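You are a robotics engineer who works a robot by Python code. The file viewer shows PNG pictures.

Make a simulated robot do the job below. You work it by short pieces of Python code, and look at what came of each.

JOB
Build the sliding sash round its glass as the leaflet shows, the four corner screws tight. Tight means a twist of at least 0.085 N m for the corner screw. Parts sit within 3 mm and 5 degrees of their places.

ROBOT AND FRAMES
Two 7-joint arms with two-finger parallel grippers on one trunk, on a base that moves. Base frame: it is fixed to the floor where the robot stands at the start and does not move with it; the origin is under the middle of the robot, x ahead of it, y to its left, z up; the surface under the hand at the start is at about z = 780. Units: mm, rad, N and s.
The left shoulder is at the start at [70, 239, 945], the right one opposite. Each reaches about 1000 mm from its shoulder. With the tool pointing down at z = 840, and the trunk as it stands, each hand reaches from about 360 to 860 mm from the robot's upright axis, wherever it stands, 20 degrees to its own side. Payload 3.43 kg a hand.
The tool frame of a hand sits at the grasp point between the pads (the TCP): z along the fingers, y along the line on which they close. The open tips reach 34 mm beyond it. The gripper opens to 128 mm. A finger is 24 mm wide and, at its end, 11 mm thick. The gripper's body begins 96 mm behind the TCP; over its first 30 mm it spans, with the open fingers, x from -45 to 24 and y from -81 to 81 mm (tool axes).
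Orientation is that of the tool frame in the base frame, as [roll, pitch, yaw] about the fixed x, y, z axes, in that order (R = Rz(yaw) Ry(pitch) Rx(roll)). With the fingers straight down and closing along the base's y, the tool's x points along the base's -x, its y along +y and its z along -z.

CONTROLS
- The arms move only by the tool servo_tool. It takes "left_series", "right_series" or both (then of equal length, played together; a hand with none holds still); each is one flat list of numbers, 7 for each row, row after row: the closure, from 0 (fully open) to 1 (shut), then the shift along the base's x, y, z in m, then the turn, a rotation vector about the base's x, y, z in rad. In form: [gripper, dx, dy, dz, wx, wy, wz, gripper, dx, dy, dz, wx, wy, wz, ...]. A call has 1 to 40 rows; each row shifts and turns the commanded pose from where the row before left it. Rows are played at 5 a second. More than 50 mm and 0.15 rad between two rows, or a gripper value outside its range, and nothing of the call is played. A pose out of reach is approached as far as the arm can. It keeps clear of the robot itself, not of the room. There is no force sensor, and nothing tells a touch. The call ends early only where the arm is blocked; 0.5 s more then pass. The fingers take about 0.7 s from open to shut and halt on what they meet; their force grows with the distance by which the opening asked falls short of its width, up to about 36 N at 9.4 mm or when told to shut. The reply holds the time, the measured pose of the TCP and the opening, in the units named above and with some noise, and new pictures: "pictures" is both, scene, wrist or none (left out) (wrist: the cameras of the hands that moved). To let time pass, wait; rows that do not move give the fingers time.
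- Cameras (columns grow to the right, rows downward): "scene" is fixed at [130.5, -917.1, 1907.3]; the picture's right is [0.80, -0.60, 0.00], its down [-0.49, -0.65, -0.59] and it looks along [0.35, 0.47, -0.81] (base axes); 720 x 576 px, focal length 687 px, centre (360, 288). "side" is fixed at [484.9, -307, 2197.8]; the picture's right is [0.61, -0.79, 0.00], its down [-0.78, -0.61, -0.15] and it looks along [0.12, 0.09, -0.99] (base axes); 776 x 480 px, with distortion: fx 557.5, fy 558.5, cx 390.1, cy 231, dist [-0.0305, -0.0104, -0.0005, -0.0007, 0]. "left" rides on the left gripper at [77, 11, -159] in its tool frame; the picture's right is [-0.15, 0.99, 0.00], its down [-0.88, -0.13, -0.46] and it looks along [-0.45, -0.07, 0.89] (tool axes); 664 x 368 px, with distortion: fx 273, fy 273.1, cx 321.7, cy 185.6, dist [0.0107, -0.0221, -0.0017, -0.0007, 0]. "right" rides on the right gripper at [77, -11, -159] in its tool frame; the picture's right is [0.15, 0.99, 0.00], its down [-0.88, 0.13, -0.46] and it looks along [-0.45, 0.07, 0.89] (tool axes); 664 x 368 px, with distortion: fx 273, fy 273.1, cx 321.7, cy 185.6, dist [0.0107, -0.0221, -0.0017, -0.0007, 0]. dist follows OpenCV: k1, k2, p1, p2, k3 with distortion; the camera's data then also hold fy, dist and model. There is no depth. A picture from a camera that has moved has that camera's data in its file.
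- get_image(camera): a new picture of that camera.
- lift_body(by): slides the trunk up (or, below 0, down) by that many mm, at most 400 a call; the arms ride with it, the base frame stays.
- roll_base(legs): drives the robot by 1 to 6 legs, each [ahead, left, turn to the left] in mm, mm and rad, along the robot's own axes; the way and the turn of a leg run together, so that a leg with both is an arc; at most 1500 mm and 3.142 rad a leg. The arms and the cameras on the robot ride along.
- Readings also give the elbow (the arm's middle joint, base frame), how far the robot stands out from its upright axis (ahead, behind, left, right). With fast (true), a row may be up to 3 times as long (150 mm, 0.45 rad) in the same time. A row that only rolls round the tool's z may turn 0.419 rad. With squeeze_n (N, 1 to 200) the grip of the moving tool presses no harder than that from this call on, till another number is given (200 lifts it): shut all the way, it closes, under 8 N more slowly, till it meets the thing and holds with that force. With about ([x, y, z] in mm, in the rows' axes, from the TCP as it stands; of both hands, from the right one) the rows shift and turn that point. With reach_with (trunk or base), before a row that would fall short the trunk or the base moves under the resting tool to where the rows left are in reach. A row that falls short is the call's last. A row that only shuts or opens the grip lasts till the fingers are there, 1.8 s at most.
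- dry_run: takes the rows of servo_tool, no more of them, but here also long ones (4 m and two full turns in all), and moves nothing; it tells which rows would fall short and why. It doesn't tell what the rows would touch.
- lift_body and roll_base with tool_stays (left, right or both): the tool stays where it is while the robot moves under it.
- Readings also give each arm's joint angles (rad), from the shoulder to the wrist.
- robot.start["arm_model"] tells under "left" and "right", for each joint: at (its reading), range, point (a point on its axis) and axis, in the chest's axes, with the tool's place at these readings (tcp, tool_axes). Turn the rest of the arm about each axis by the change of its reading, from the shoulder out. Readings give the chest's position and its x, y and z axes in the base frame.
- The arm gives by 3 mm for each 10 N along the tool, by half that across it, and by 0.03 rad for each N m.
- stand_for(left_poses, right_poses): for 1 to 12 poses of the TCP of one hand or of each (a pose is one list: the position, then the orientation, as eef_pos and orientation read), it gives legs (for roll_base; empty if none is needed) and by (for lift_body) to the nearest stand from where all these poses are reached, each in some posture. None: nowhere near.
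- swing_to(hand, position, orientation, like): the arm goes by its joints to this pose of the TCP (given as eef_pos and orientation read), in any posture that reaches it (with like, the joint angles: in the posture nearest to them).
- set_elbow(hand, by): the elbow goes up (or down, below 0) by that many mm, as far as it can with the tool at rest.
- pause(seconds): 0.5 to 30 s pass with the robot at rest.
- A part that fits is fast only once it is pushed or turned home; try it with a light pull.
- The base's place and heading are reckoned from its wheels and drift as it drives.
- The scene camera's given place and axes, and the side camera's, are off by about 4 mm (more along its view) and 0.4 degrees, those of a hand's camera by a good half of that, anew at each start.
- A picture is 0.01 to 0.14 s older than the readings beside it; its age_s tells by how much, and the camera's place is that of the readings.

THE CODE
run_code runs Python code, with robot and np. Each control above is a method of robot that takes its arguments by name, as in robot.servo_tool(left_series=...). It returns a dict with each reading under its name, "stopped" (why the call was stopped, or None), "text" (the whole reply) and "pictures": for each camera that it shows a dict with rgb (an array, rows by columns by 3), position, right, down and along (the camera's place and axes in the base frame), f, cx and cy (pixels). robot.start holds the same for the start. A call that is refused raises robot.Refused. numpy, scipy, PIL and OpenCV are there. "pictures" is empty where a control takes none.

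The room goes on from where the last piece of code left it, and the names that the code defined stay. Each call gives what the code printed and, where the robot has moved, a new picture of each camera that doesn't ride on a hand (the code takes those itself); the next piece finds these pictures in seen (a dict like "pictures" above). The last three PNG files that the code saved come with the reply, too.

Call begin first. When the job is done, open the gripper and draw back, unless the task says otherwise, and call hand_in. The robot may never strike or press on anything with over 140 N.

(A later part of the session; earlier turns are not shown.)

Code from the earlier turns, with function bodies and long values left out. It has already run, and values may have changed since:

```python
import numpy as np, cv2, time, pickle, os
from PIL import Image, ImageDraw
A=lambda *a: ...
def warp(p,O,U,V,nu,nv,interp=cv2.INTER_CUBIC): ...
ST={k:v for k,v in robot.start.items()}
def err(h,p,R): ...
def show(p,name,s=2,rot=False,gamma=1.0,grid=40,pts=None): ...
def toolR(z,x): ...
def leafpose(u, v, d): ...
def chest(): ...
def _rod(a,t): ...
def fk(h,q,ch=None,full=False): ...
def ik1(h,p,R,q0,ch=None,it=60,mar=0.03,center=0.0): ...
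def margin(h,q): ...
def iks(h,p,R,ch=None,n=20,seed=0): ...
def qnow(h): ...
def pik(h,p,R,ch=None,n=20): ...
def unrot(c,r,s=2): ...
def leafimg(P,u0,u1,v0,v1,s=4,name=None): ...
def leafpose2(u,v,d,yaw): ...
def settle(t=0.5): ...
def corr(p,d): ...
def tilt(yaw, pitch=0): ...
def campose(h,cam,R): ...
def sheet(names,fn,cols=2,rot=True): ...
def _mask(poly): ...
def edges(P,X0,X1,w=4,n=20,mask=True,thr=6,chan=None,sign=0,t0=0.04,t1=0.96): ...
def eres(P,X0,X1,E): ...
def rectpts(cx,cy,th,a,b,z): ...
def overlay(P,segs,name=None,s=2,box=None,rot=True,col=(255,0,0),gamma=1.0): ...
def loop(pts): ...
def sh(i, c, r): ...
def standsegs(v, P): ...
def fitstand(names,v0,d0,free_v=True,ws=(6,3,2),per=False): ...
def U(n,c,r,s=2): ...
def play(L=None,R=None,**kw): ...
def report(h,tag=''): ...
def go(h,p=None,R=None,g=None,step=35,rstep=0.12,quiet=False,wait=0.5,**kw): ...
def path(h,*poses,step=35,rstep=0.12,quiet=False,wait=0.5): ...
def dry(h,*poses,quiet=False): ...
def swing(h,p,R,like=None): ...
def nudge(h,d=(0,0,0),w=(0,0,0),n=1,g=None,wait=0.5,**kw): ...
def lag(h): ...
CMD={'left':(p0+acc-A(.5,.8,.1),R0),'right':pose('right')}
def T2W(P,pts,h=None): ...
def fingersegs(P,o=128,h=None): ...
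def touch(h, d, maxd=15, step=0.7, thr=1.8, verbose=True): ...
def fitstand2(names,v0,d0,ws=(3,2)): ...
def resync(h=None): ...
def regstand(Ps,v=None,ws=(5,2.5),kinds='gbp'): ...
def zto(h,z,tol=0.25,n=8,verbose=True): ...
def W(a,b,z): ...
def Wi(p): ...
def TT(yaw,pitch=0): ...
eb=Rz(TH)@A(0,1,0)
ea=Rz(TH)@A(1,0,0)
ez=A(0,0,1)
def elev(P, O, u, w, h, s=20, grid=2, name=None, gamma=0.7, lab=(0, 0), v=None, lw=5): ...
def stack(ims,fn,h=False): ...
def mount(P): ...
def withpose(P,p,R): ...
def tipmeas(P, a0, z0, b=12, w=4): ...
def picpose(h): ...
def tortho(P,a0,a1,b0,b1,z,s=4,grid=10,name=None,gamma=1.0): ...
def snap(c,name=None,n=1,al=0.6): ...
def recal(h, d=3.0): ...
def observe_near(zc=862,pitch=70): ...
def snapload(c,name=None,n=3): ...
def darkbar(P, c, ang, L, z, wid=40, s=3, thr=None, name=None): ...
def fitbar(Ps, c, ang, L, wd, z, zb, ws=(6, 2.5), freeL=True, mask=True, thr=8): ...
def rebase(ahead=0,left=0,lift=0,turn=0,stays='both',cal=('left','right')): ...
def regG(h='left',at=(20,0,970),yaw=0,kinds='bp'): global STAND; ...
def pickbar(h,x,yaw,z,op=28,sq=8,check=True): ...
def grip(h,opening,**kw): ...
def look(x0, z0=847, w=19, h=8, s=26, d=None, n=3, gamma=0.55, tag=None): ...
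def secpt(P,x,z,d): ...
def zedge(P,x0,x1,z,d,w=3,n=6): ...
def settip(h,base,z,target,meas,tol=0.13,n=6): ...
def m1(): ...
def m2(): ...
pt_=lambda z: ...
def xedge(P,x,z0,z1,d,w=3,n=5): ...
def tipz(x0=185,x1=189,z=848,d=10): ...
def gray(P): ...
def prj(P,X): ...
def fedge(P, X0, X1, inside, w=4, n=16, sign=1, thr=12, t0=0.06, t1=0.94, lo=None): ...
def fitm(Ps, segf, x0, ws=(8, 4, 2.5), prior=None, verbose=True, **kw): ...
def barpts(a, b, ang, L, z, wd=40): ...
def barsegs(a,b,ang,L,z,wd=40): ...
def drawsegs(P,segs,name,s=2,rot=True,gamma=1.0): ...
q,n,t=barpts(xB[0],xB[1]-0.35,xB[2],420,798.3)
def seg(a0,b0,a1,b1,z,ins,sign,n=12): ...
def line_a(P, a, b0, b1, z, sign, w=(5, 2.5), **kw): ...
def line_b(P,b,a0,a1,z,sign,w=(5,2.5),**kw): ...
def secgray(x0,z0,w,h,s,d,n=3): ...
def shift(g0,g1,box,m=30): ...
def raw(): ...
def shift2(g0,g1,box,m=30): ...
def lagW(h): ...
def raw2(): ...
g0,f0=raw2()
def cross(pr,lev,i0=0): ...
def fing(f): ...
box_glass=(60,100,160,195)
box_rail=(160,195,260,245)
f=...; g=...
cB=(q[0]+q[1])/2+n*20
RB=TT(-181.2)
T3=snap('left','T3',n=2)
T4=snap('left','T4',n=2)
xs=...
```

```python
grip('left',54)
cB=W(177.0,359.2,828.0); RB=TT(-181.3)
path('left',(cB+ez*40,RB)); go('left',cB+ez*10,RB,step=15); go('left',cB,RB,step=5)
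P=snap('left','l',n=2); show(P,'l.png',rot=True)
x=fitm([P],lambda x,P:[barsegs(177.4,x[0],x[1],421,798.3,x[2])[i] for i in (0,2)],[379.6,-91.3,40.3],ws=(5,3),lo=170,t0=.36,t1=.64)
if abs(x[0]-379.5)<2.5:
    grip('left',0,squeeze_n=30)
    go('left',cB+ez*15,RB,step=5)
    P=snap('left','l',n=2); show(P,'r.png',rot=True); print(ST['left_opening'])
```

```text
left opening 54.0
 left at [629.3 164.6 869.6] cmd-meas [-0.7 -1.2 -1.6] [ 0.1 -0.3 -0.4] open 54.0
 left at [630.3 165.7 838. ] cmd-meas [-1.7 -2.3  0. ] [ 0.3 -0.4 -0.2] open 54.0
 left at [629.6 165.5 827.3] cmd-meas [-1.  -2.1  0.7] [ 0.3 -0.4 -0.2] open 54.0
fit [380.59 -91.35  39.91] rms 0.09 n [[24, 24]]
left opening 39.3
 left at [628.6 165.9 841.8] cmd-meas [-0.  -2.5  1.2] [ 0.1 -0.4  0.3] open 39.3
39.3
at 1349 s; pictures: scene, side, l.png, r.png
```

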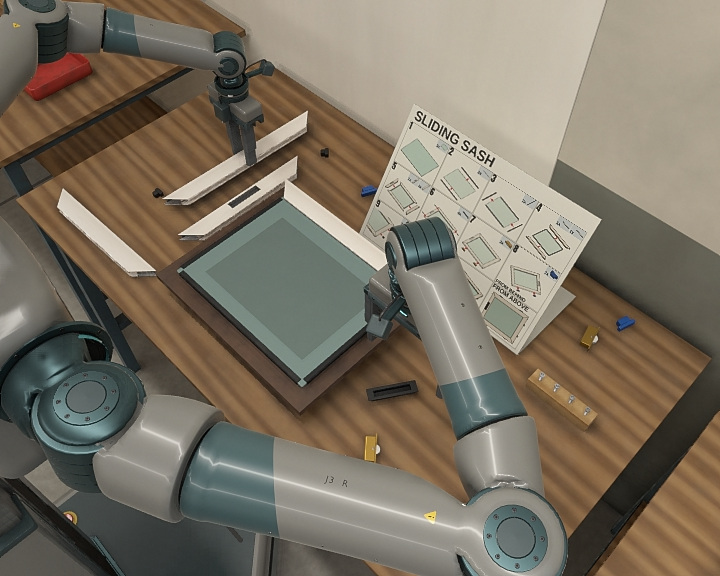

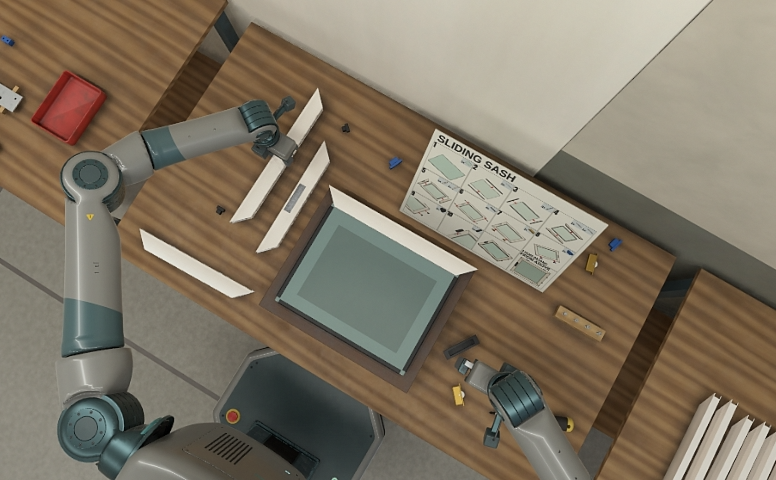

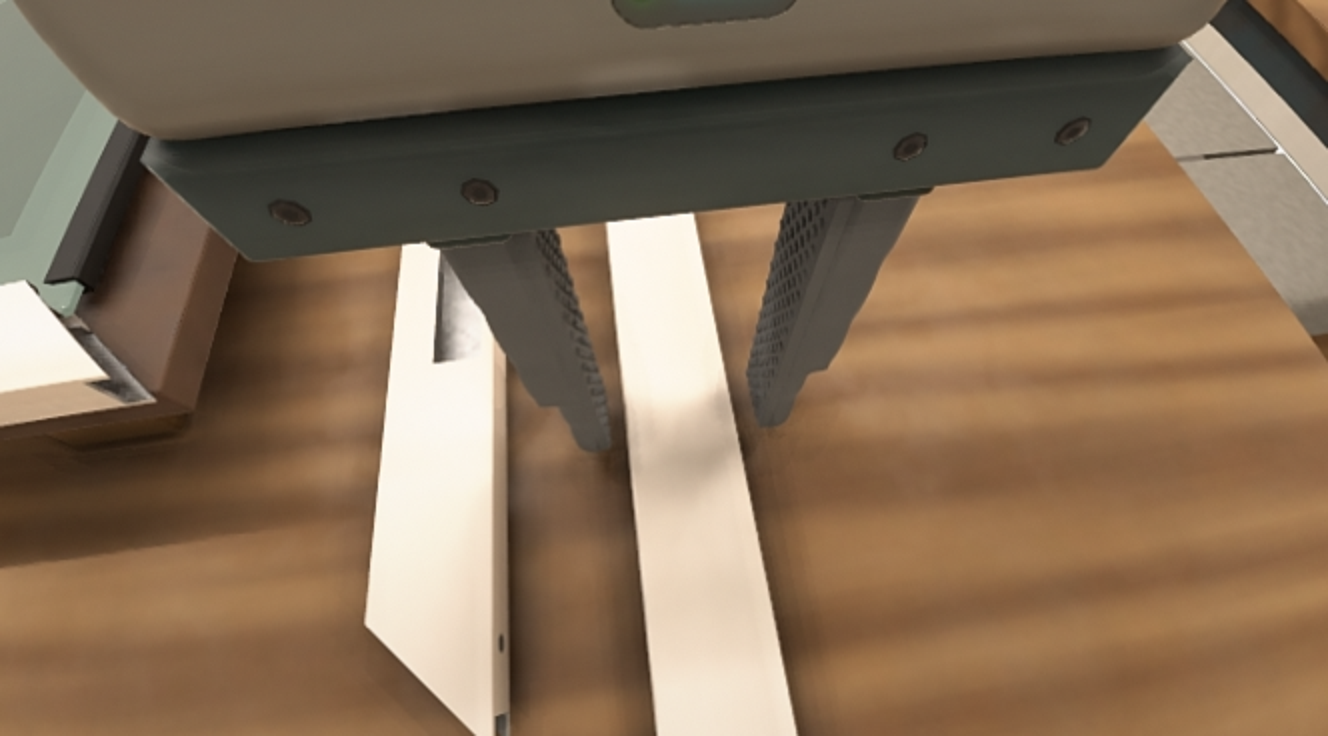

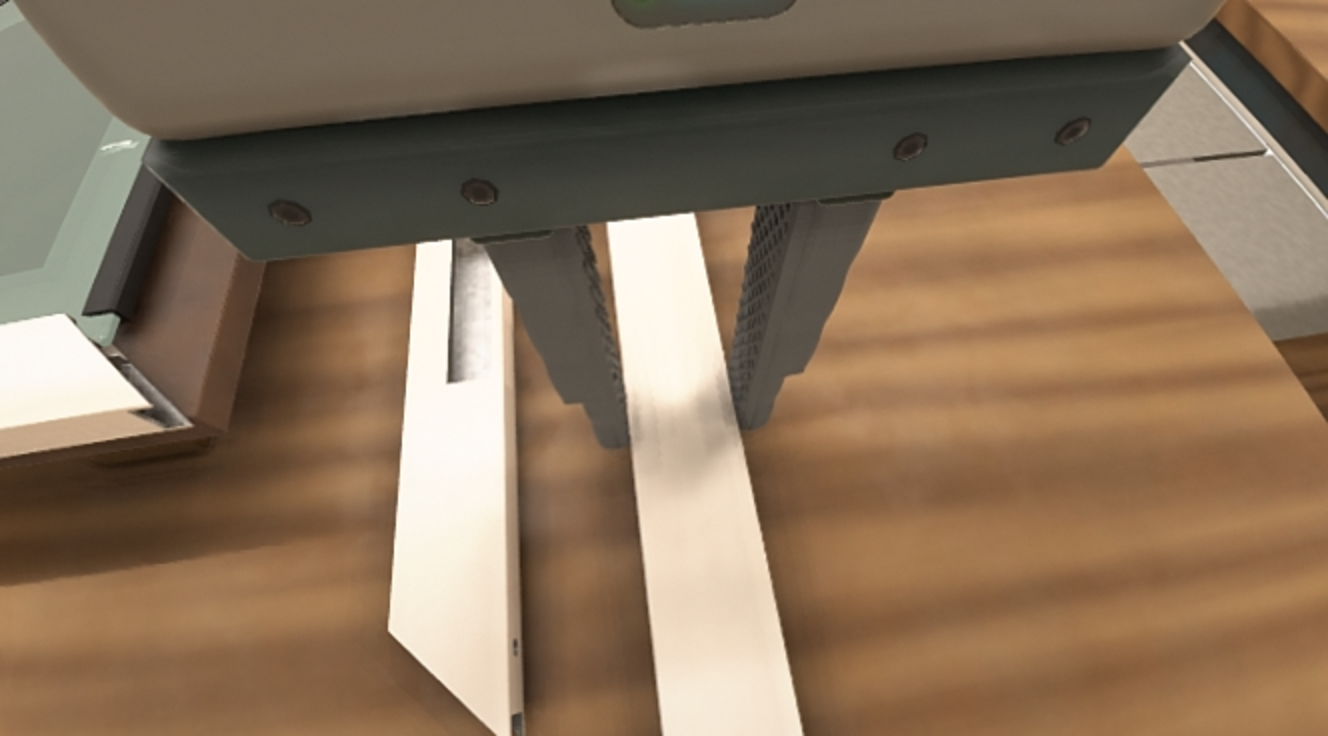

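```python
path('left',(cB+ez*120,RB),(W(100,330,950),TT(-135)),(W(40,280,950),TT(-90)),(W(-168,-1.5,945),TT(-90)),step=25,rstep=0.08)
go('left',W(-168,-1.5,900),TT(-90),step=12); go('left',W(-168,-1.5,892),TT(-90),step=4)
P=snap('left','l',n=2); show(P,'l.png',rot=True)
print('L: gasket inner',line_a(P,-128.5,20,85,852.6,1),'rail inner',line_a(P,-148,20,85,862.3,-1),'rail outer',line_a(P,-188,35,85,862.3,1))
ps=[(W(-100,-260,1000),TT(60)),(W(-150,-150,940),TT(90))]
print(dry('right',*ps))
```

```text
left at [ 338.9 -240.4  944.6] cmd-meas [-3.9  0.1  0.4] [ 0.1 -0.1 -0. ] open 39.3
 left at [ 335.9 -240.   900.6] cmd-meas [-0.9 -0.3 -0.6] [ 0.2 -0.1 -0. ] open 39.3
 left at [ 335.5 -240.3  893.3] cmd-meas [-0.5  0.  -1.3] [ 0.1 -0.2 -0. ] open 39.3
L: gasket inner [-129.8   -129.861] rail inner [-147.473 -147.537] rail outer [-187.679 -187.685]
5 rows: every row is in reach
True
at 1362 s; pictures: scene, side, l.png
```

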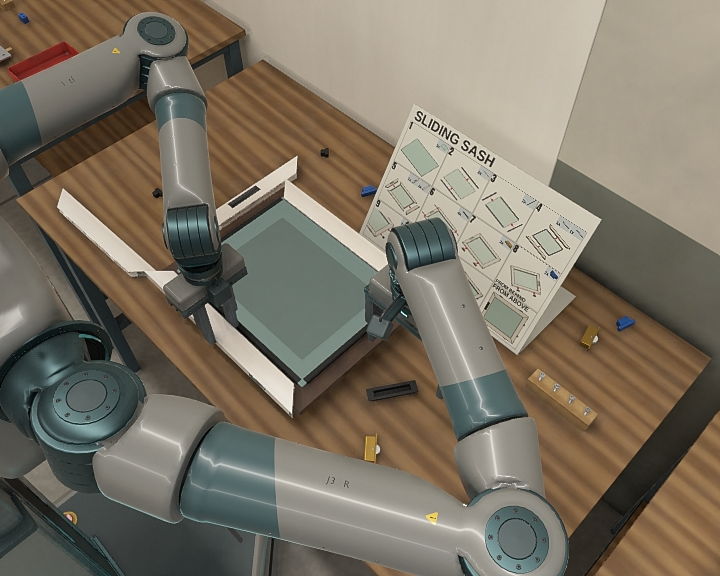

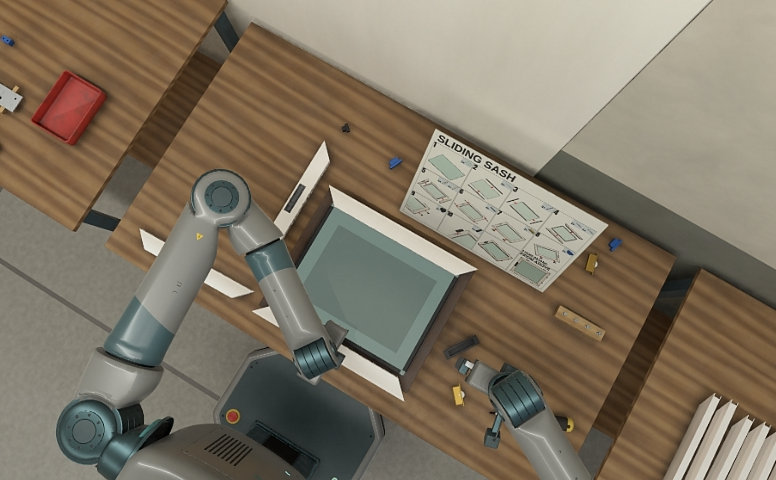

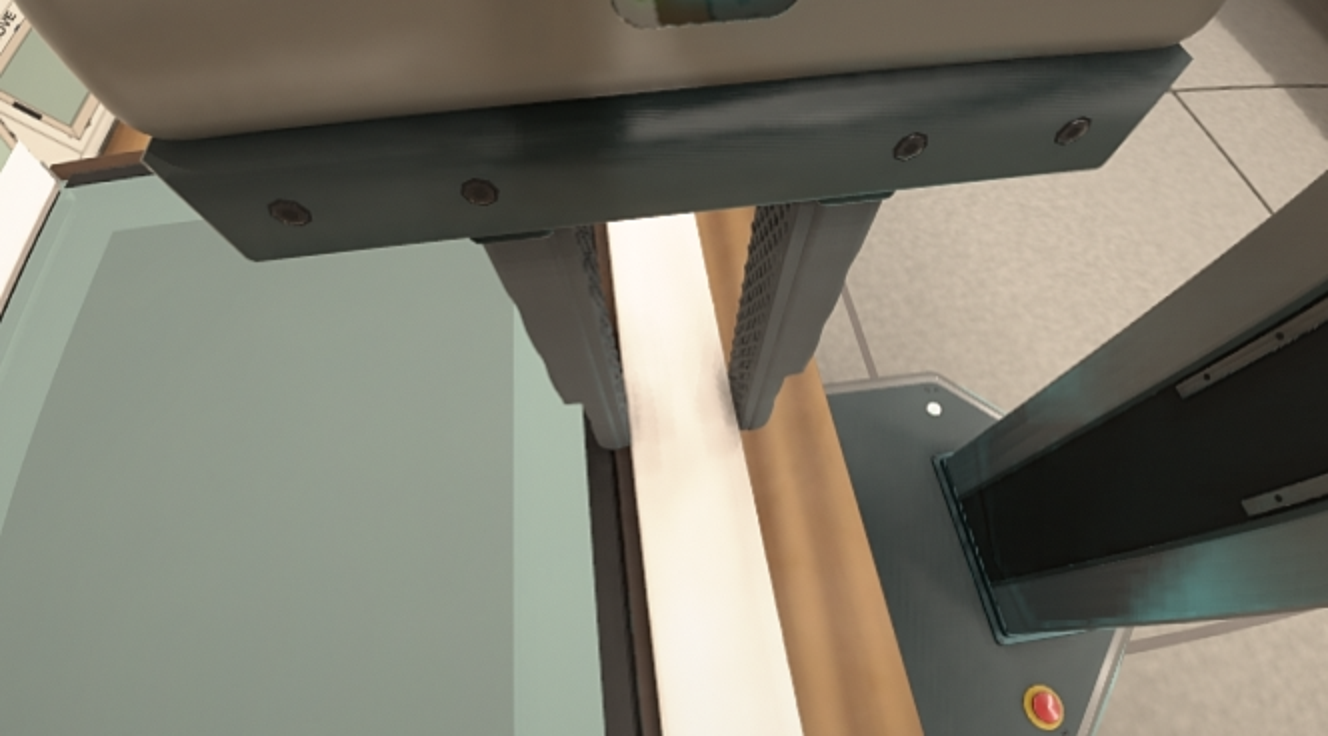

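```python
go('left',W(-168,-1.5,888),TT(-90),step=2)
path('right',*ps)
Q=snap('right','r',n=3)
print('R: gasket inner',line_a(Q,-128.5,-165,-60,852.6,1),'rail inner',line_a(Q,-148,-165,-60,858.4,-1),'outer',line_a(Q,-188,-195,-60,858.4,1),'right gasket inner',line_b(Q,-171.5,-120,-85,852.6,1))
x=fitm([Q],lambda x,P:[barsegs(x[0],x[1],0,420,858.4)[i] for i in (0,2,1)],[-188,-1.7],ws=(5,2.5),lo=170)
tortho(Q,-210,-100,-230,-120,858,s=7,grid=10,name='a.png')
```

```text
left at [ 336.9 -239.9  889. ] cmd-meas [-1.9 -0.4 -1. ] [ 0.1 -0.2 -0. ] open 39.3
 right at [ 373.1 -385.2  937.4] cmd-meas [-0.3  0.2  2.6] [ 0.1 -0.2 -0. ] open 127.9
R: gasket inner [-128.302 -128.595] rail inner [-145.842 -145.954] outer [-186.618 -187.27 ] right gasket inner [-172.839 -172.671]
fit [-186.51   -4.16] rms 0.78 n [[11, 10, 8]]
at 1367 s; pictures: scene, side, a.png
```

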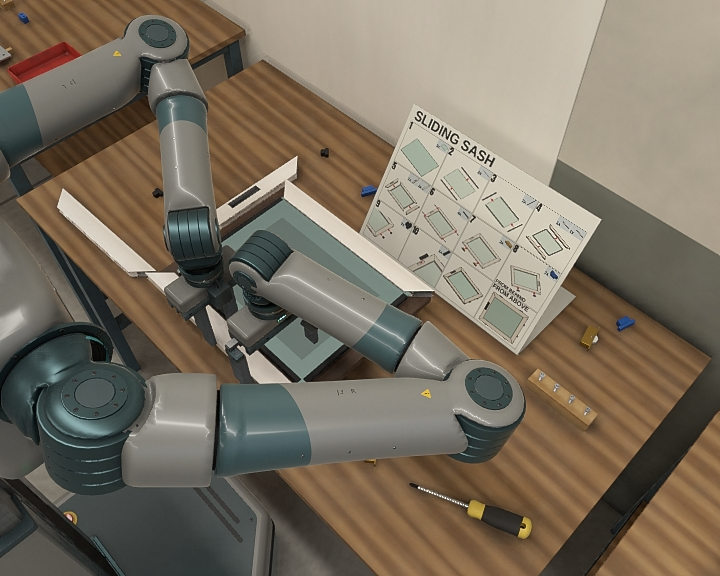

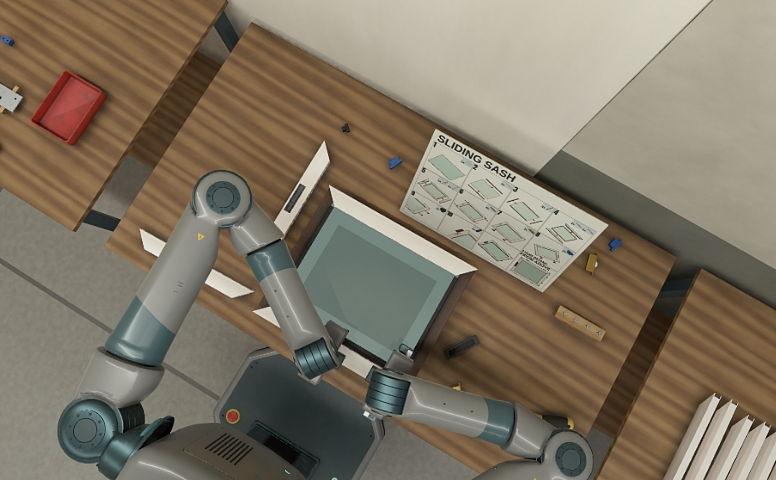

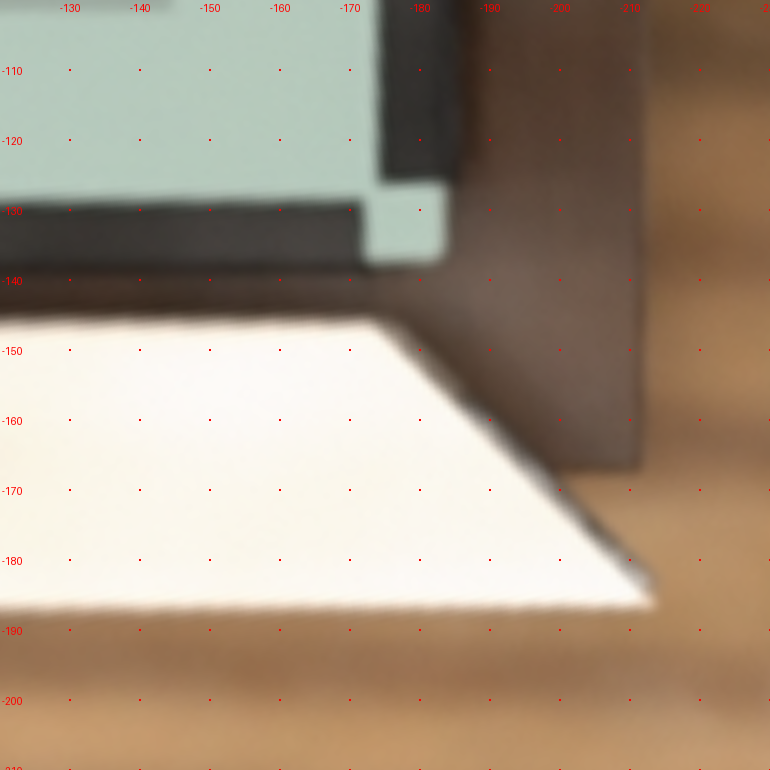

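```python
go('left',W(-165,-0.5,887.3),TT(-90),step=2)
p,R=campose('right',W(-140,-290,860),TT(90,70)); print(Wi(p))
ps=[(W(-150,-210,980),TT(90,20)),(p+ez*70-eb*20,R),(p+ez*20,R),(p+ez*3,R)]
if dry('right',*ps):
    path('right',*ps,step=25)
    OBS=dict(h='right',n=-ea,t=-eb,d=171)
    Q=snap('right','r',n=3); show(Q,'r.png',rot=True)
    Image.fromarray(np.array(look(146,849,w=30,h=12,s=15))).save('a.png')
```

```text
left at [ 338.7 -239.5  889.6] cmd-meas [-0.8  0.6 -2.3] [ 0.3 -0.2 -0. ] open 39.3
[-151.    -114.253  877.975]
6 rows: right hand would fall short: row 1, 2, 3 (row 1: joint 4 at its end (1 is at the shoulder); short by 73.0 mm and 0.349 rad; another posture of the arm reaches the last pose; with reach_with the robot looks for a place from which the rows are in reach)
at 1369 s; pictures: scene, side
```

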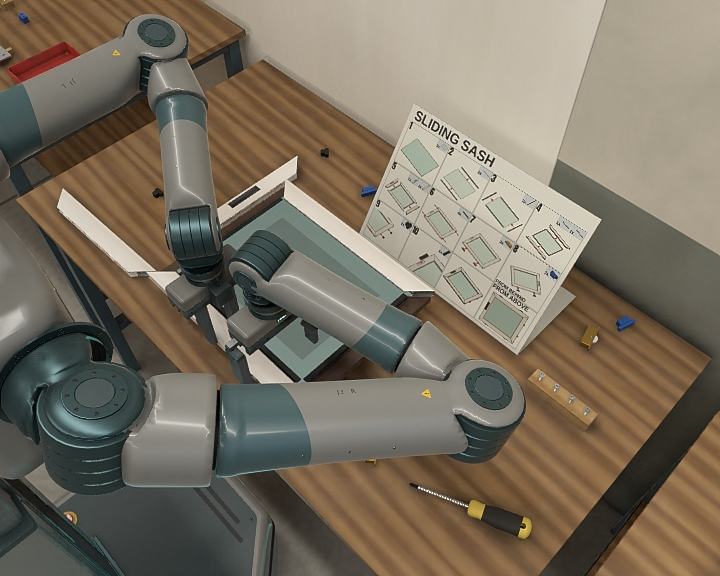

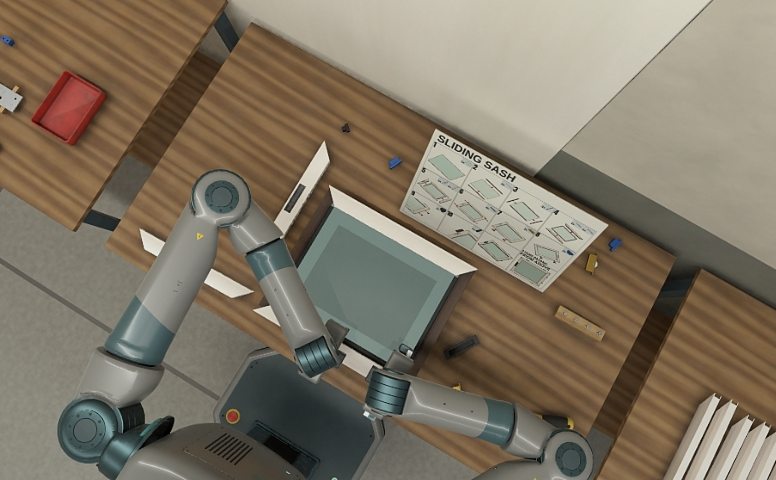

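```python
ps=[(W(-70,-190,945),TT(90,0)),(W(-60,-170,935),TT(90,35)),(p+ez*40-eb*20+ea*50,R),(p+ez*20,R),(p+ez*3,R)]
if dry('right',*ps):
    path('right',*ps,step=25)
    OBS=dict(h='right',n=-ea,t=-eb,d=171)
    Q=snap('right','r',n=3); show(Q,'r.png',rot=True)
    Image.fromarray(np.array(look(146,849,w=30,h=12,s=15))).save('a.png')
print(lagW('left'))
```

```text
7 rows: every row is in reach
 right at [ 366.2 -349.1  880.2] cmd-meas [ 0.8 -0.7  0.8] [-0.1 -0.1  0.1] open 127.9
[-0.6  0.9 -2.3]
at 1374 s; pictures: scene, side, r.png, a.png
```

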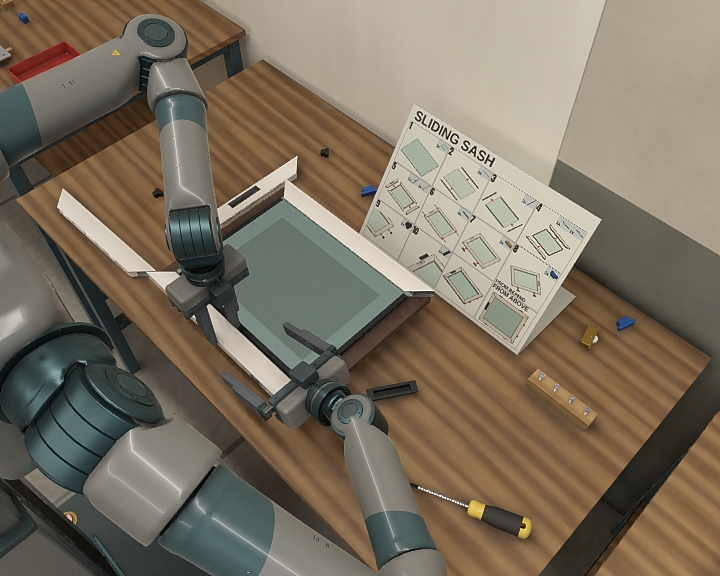

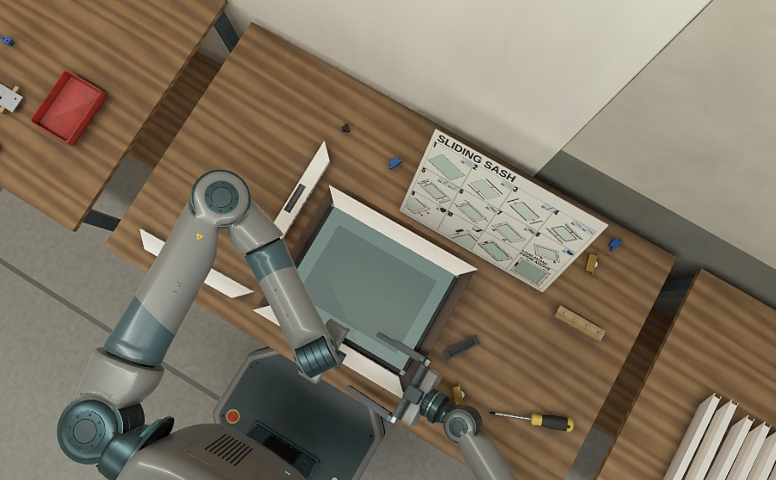

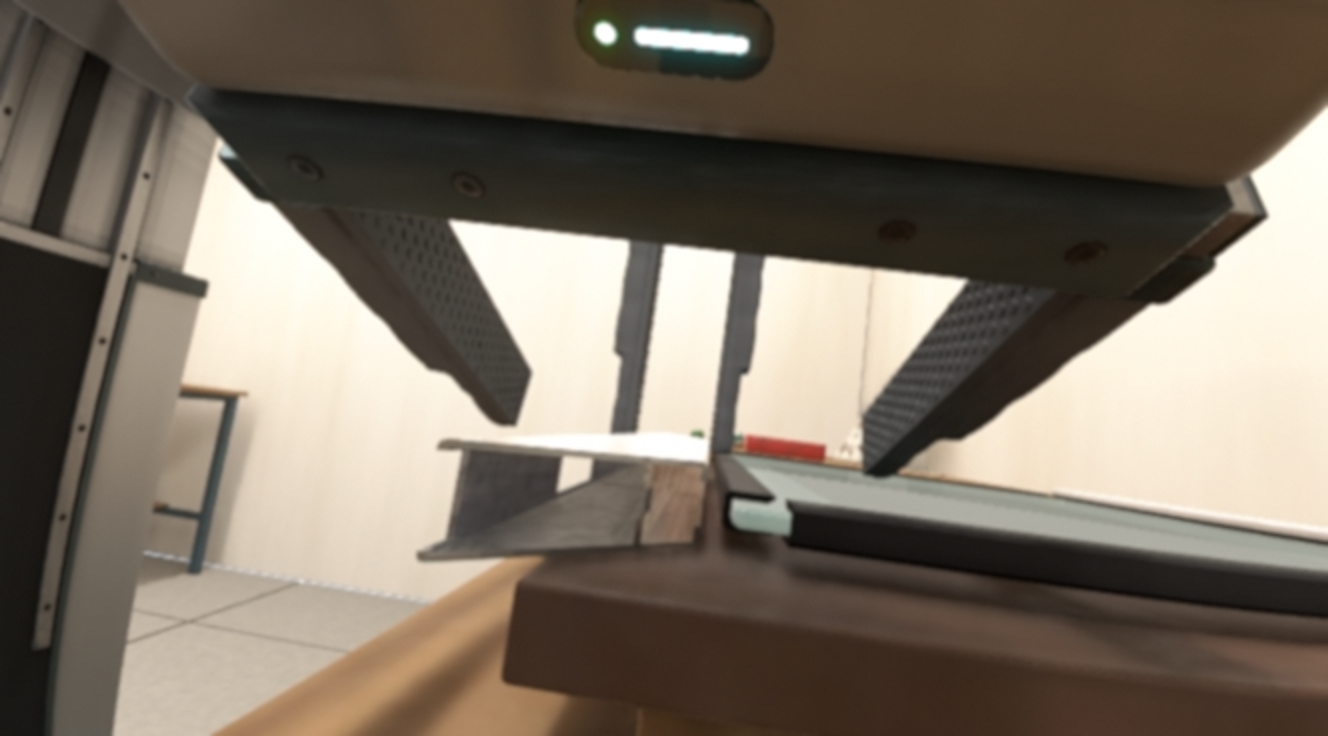

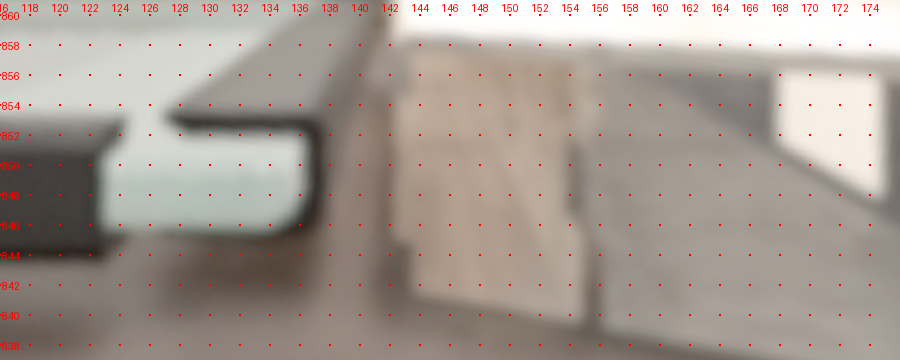

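```python
go('right',A(p[0],p[1],877),step=6)
touch('right',-ez,maxd=11,step=0.8,thr=2.4)
ims=[]
for s in (4,3,3,3):
    nudge('left',ea*s,n=2); print(Wi(CMD['left'][0]),lagW('left'))
    ims.append(look(144,849,w=28,h=11,s=11))
    if lagW('left')[0]>2: break
stack(ims,'a.png')
P=snap('left','l',n=2,al=0); tortho(P,-200,-100,-20,100,858,s=7,grid=10,name='b.png')
```

```text
right at [ 366.4 -350.4  876.5] cmd-meas [0.6 0.6 0.5] [-0.1 -0.2 -0. ] open 127.9
[(-874.3, -1.9), (-875.0, -0.4), (-874.9, 0.3), (-873.5, -0.3), (-873.4, 0.4), (-872.4, 0.2), (-872.2, 0.8), (-872.9, 2.3)]
[-161.    -0.5  887.3] [-1.3  0.7 -2.1]
[-158.    -0.5  887.3] [-0.6  0.9  0.2]
[-155.    -0.5  887.3] [-0.6  0.3 -0.8]
[-152.    -0.5  887.3] [ 0.9  1.1 -0.7]
at 1388 s; pictures: scene, side, a.png, b.png
```

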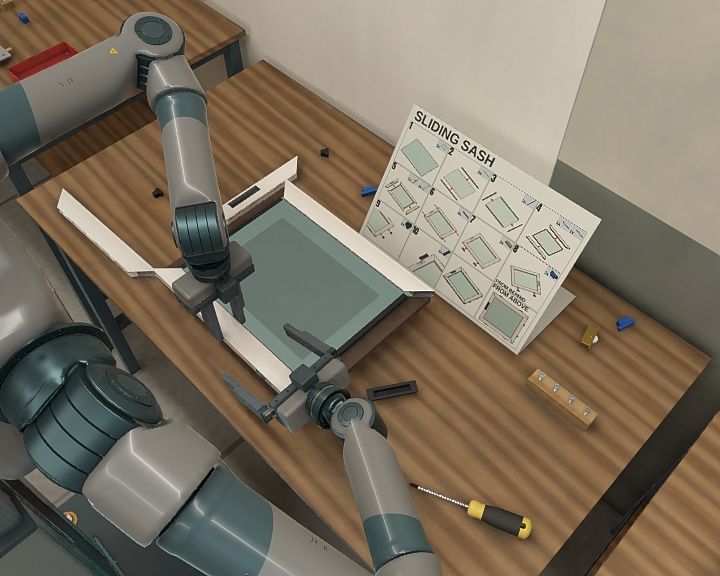

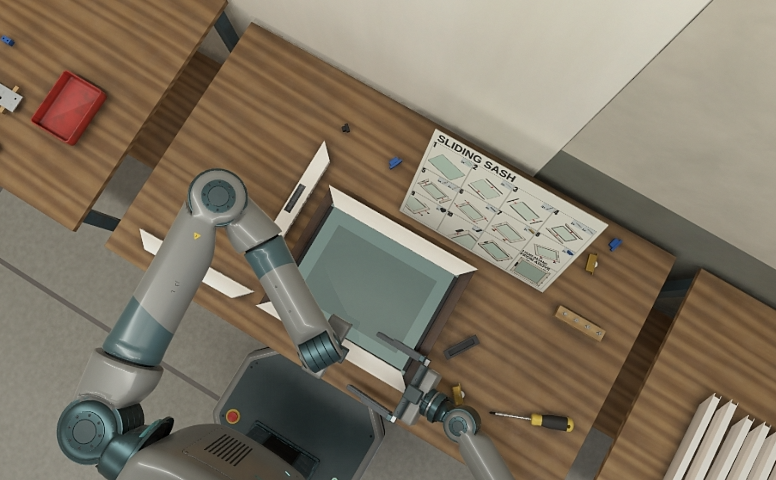

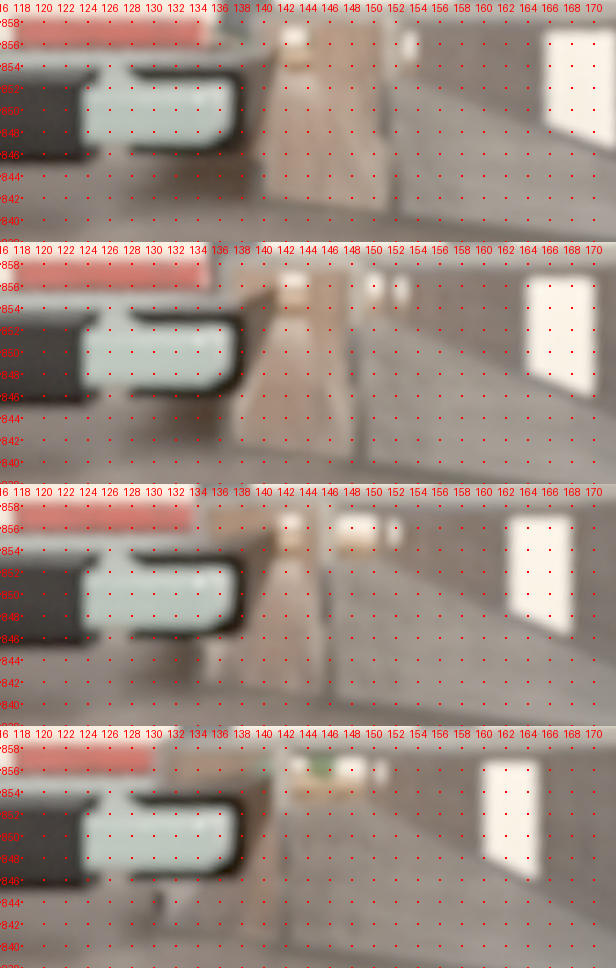

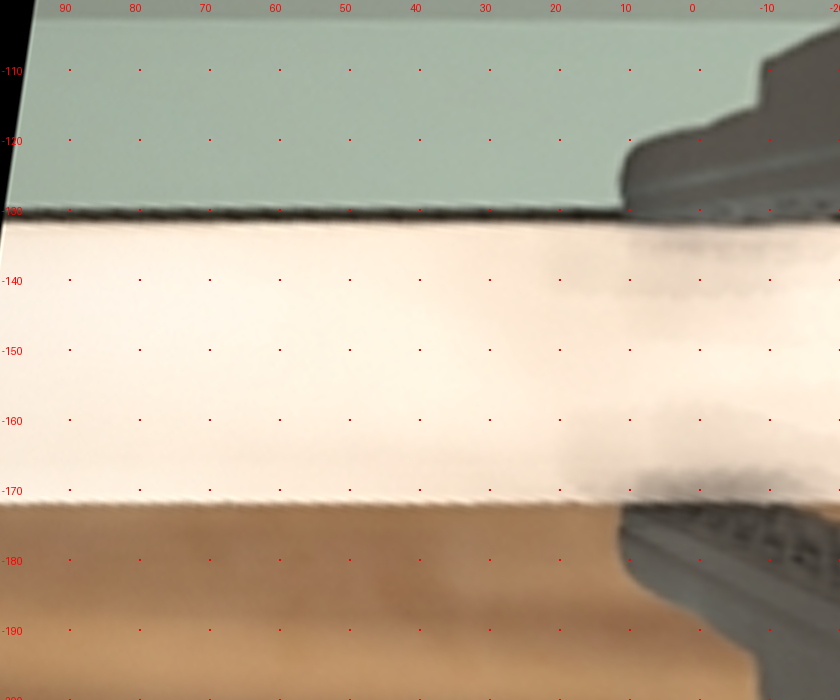

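```python
P0=snap('right',None,3,al=0)
def raw2():
    P=snap('right',None,3,al=0); Pn=dict(P0); Pn['rgb']=P['rgb']; o=OBS
    return (warp(Pn,W(0,0,862)+o['n']*111+o['t']*171,o['n']/10,-ez/10,600,280).astype(np.float32).mean(2),
            warp(Pn,W(0,0,875)+o['n']*120+o['t']*12,o['n']/10,-ez/10,600,280).astype(np.float32).mean(2))
box_glass=(60,90,165,175); box_rail=(190,185,290,235)
g0,f=raw2(); gs=[g0]
for s in (3,2,2,-4):
    nudge('left',ea*s,n=2); g,f=raw2()
    print(Wi(CMD['left'][0]),lagW('left'),'glass',(shift2(g0,g,box_glass,m=40)/10).round(2),'rail',(shift2(g0,g,box_rail,m=40)/10).round(2))
    robot.pause(seconds=0.5)
gs.append(g)
grip('left',50,squeeze_n=200); g,f=raw2(); gs.append(g)
print('released glass',(shift2(g0,g,box_glass,m=40)/10).round(2),'rail',(shift2(g0,g,box_rail,m=40)/10).round(2))
Image.fromarray(np.vstack(gs).astype(np.uint8)).save('a.png')
```

```text
[-149.    -0.5  887.3] [ 0.1 -0.1 -0.5] glass [-0.1  0. ] rail [-2.42 -0.06]
[-147.    -0.5  887.3] [ 2.  -0.1 -0.5] glass [-0.37 -0.01] rail [-2.63 -0.08]
[-145.    -0.5  887.3] [ 3.7 -0.1 -0.5] glass [-0.6  -0.06] rail [-2.84 -0.03]
[-149.    -0.5  887.3] [ 0.1  0.4 -0.3] glass [-0.01 -0.01] rail [-2.55 -0.25]
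left opening 50.5
released glass [-0.09  0.01] rail [-2.64 -0.24]
at 1396 s; pictures: scene, side, a.png
```

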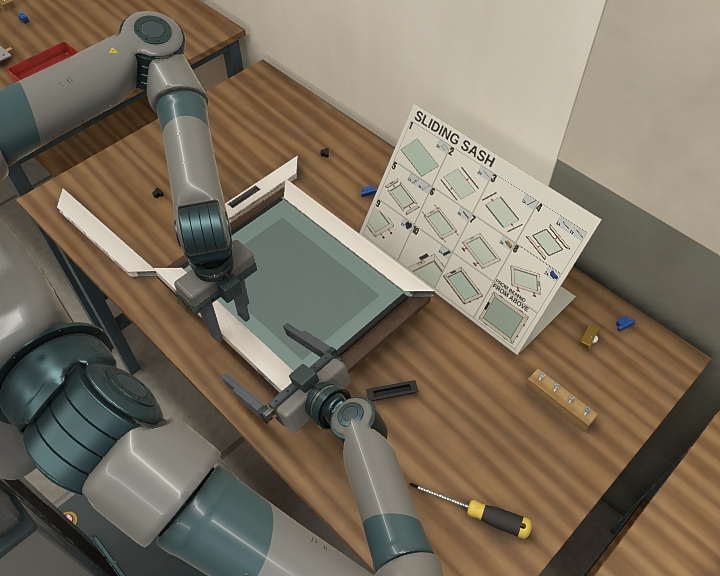

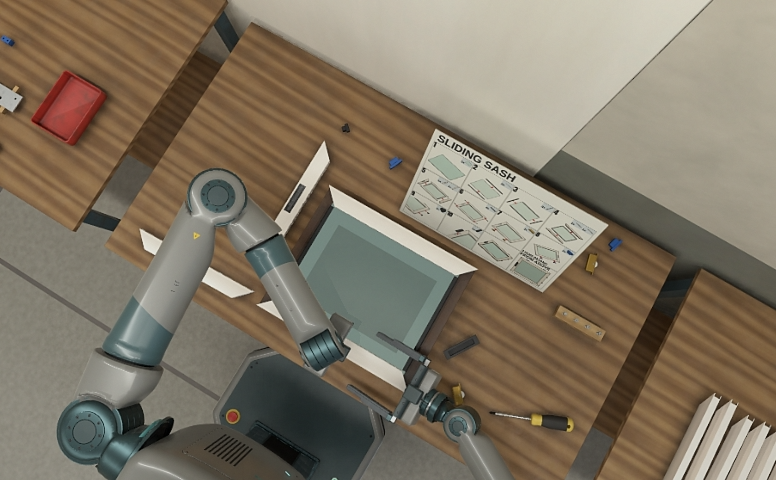

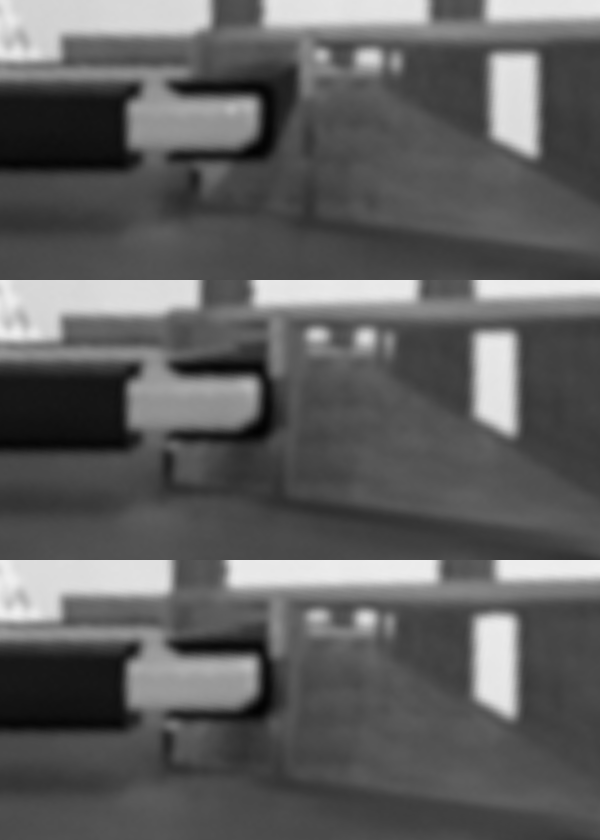

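```python
nudge('left',ez*14,n=2); grip('left',0)
nudge('right',ez*10,n=2)
go('left',W(-149,-0.5,894),step=4,quiet=True)
P0=snap('right',None,3,al=0); g0,f0=raw2()
box_glass=(60,100,160,195); box_rail=(160,195,290,245)
print(fing(f0))
for z in (892.3,891.5,890.7,890):
    go('left',W(-149,-0.5,z),step=3,quiet=True); g,f=raw2(); a=fing(f)
    nudge('left',-ea*2.5,n=3); g,f=raw2(); d=(shift2(g0,g,box_rail)-shift2(g0,g,box_glass))/10
    print(z,'finger',a,fing(f),'rail-glass',d.round(2),lagW('left'))
    nudge('left',ez*4,n=2)
    go('left',W(-149,-0.5,z+4),quiet=True)
    if d[0]>0.8: break
g,f=raw2(); print((shift2(g0,g,box_rail)-shift2(g0,g,box_glass))/10)
Image.fromarray(np.vstack([g0,g,f]).astype(np.uint8)).save('a.png')
```

```text
left opening 0.0
(np.float32(137.08), np.float32(862.22))
892.3 finger (np.float32(137.45), np.float32(861.12)) (np.float32(139.66), np.float32(860.5)) rail-glass [0.02 0.06] [ 0.4  1.1 -0.5]
891.5 finger (np.float32(137.66), np.float32(859.39)) (np.float32(139.55), np.float32(859.47)) rail-glass [0.04 0.07] [-2.2  0.3 -1.2]
890.7 finger (np.float32(136.74), np.float32(860.15)) (np.float32(139.18), np.float32(859.84)) rail-glass [ 0.04 -0.02] [-1.  -0.5 -1.1]
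890 finger (np.float32(137.26), np.float32(859.55)) (np.float32(138.95), np.float32(859.24)) rail-glass [ 1.7  -0.17] [-0.8  0.4 -2.5]
[ 2.006 -0.009]
at 1422 s; pictures: scene, side, a.png
```

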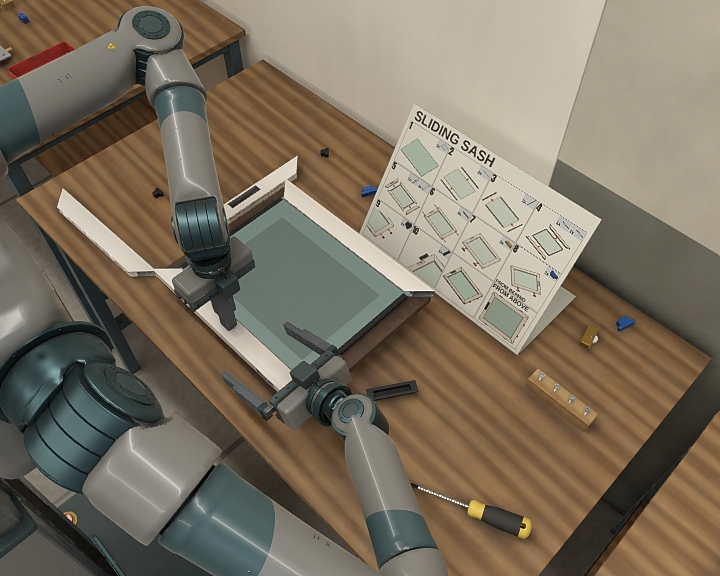

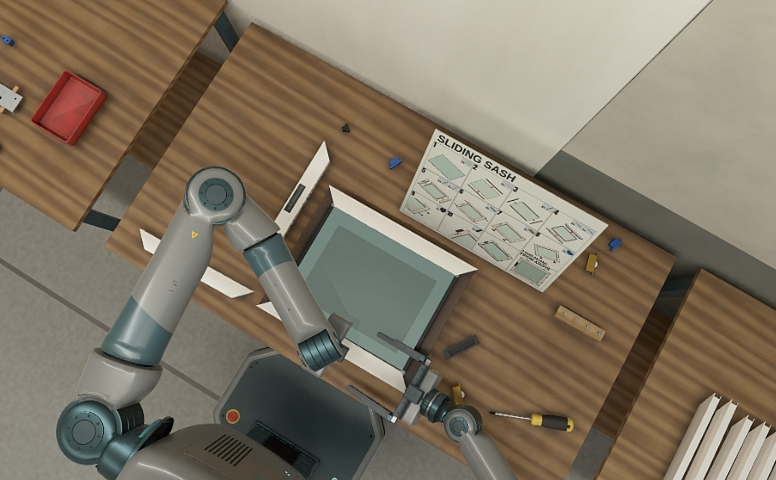

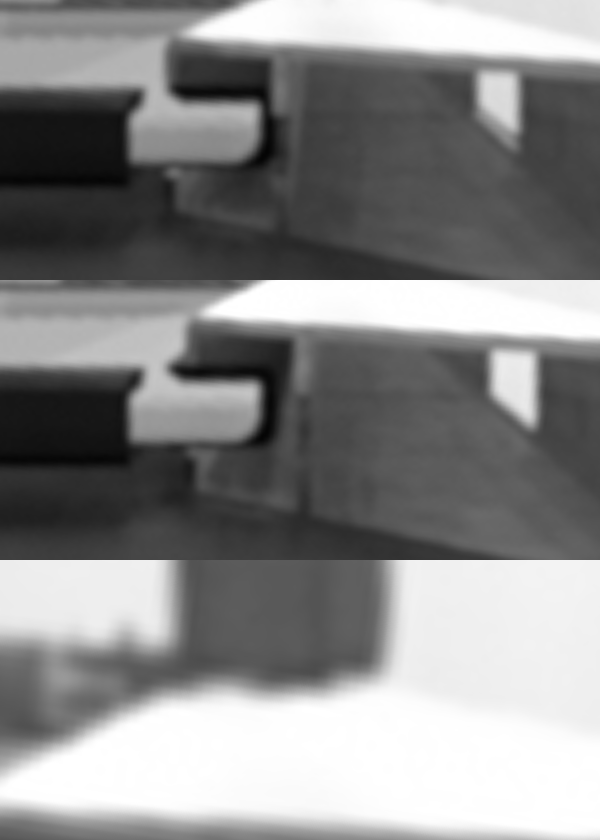

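```python
path('left',(W(-149,0,940),None),(W(100,30,950),TT(-30)),(W(193,-1.5,930),TT(0)),step=25)
go('left',W(193,-1.5,880),step=12,quiet=True); go('left',W(193,-1.5,871.5),step=5)
ps=[(CMD['right'][0]+ez*30,None),(CMD['right'][0]+ez*55+ea*60,TT(90,35)),(W(-70,-120,945),TT(70,0))]
path('right',*ps,step=25)
grip('right',0)
ps=[(W(-120,-40,945),TT(20)),(W(-190,-1.5,930),TT(0)),(W(-190,-1.5,877),TT(0))]
if dry('right',*ps):
    path('right',*ps[:2],step=25); go('right',W(-190,-1.5,885),step=12,quiet=True); go('right',W(-190,-1.5,877),step=4)
Q=snap('right','r',n=2); show(Q,'r.png',rot=True)
P=snap('left','l',n=2); show(P,'l.png',rot=True)
```

```text
left at [ 692.3 -193.6  929.5] cmd-meas [0.5 1.7 0.5] [ 0.   0.2 -0.1] open 0.0
 left at [ 694.8 -192.8  870.7] cmd-meas [-2.   0.9  0.8] [ 0.   0.2 -0.1] open 0.0
 right at [ 448.4 -346.   942.4] cmd-meas [-0.4  1.4  2.6] [-0.1 -0.  -0. ] open 127.9
right opening 0.2
5 rows: every row is in reach
 right at [ 312.5 -243.7  929.6] cmd-meas [0.7 0.5 0.4] [-0.  -0.  -0.2] open 0.2
 right at [ 312.5 -244.1  876.9] cmd-meas [0.7 0.9 0.1] [-0.  -0.  -0.2] open 0.2
at 1443 s; pictures: scene, side, r.png, l.png
```

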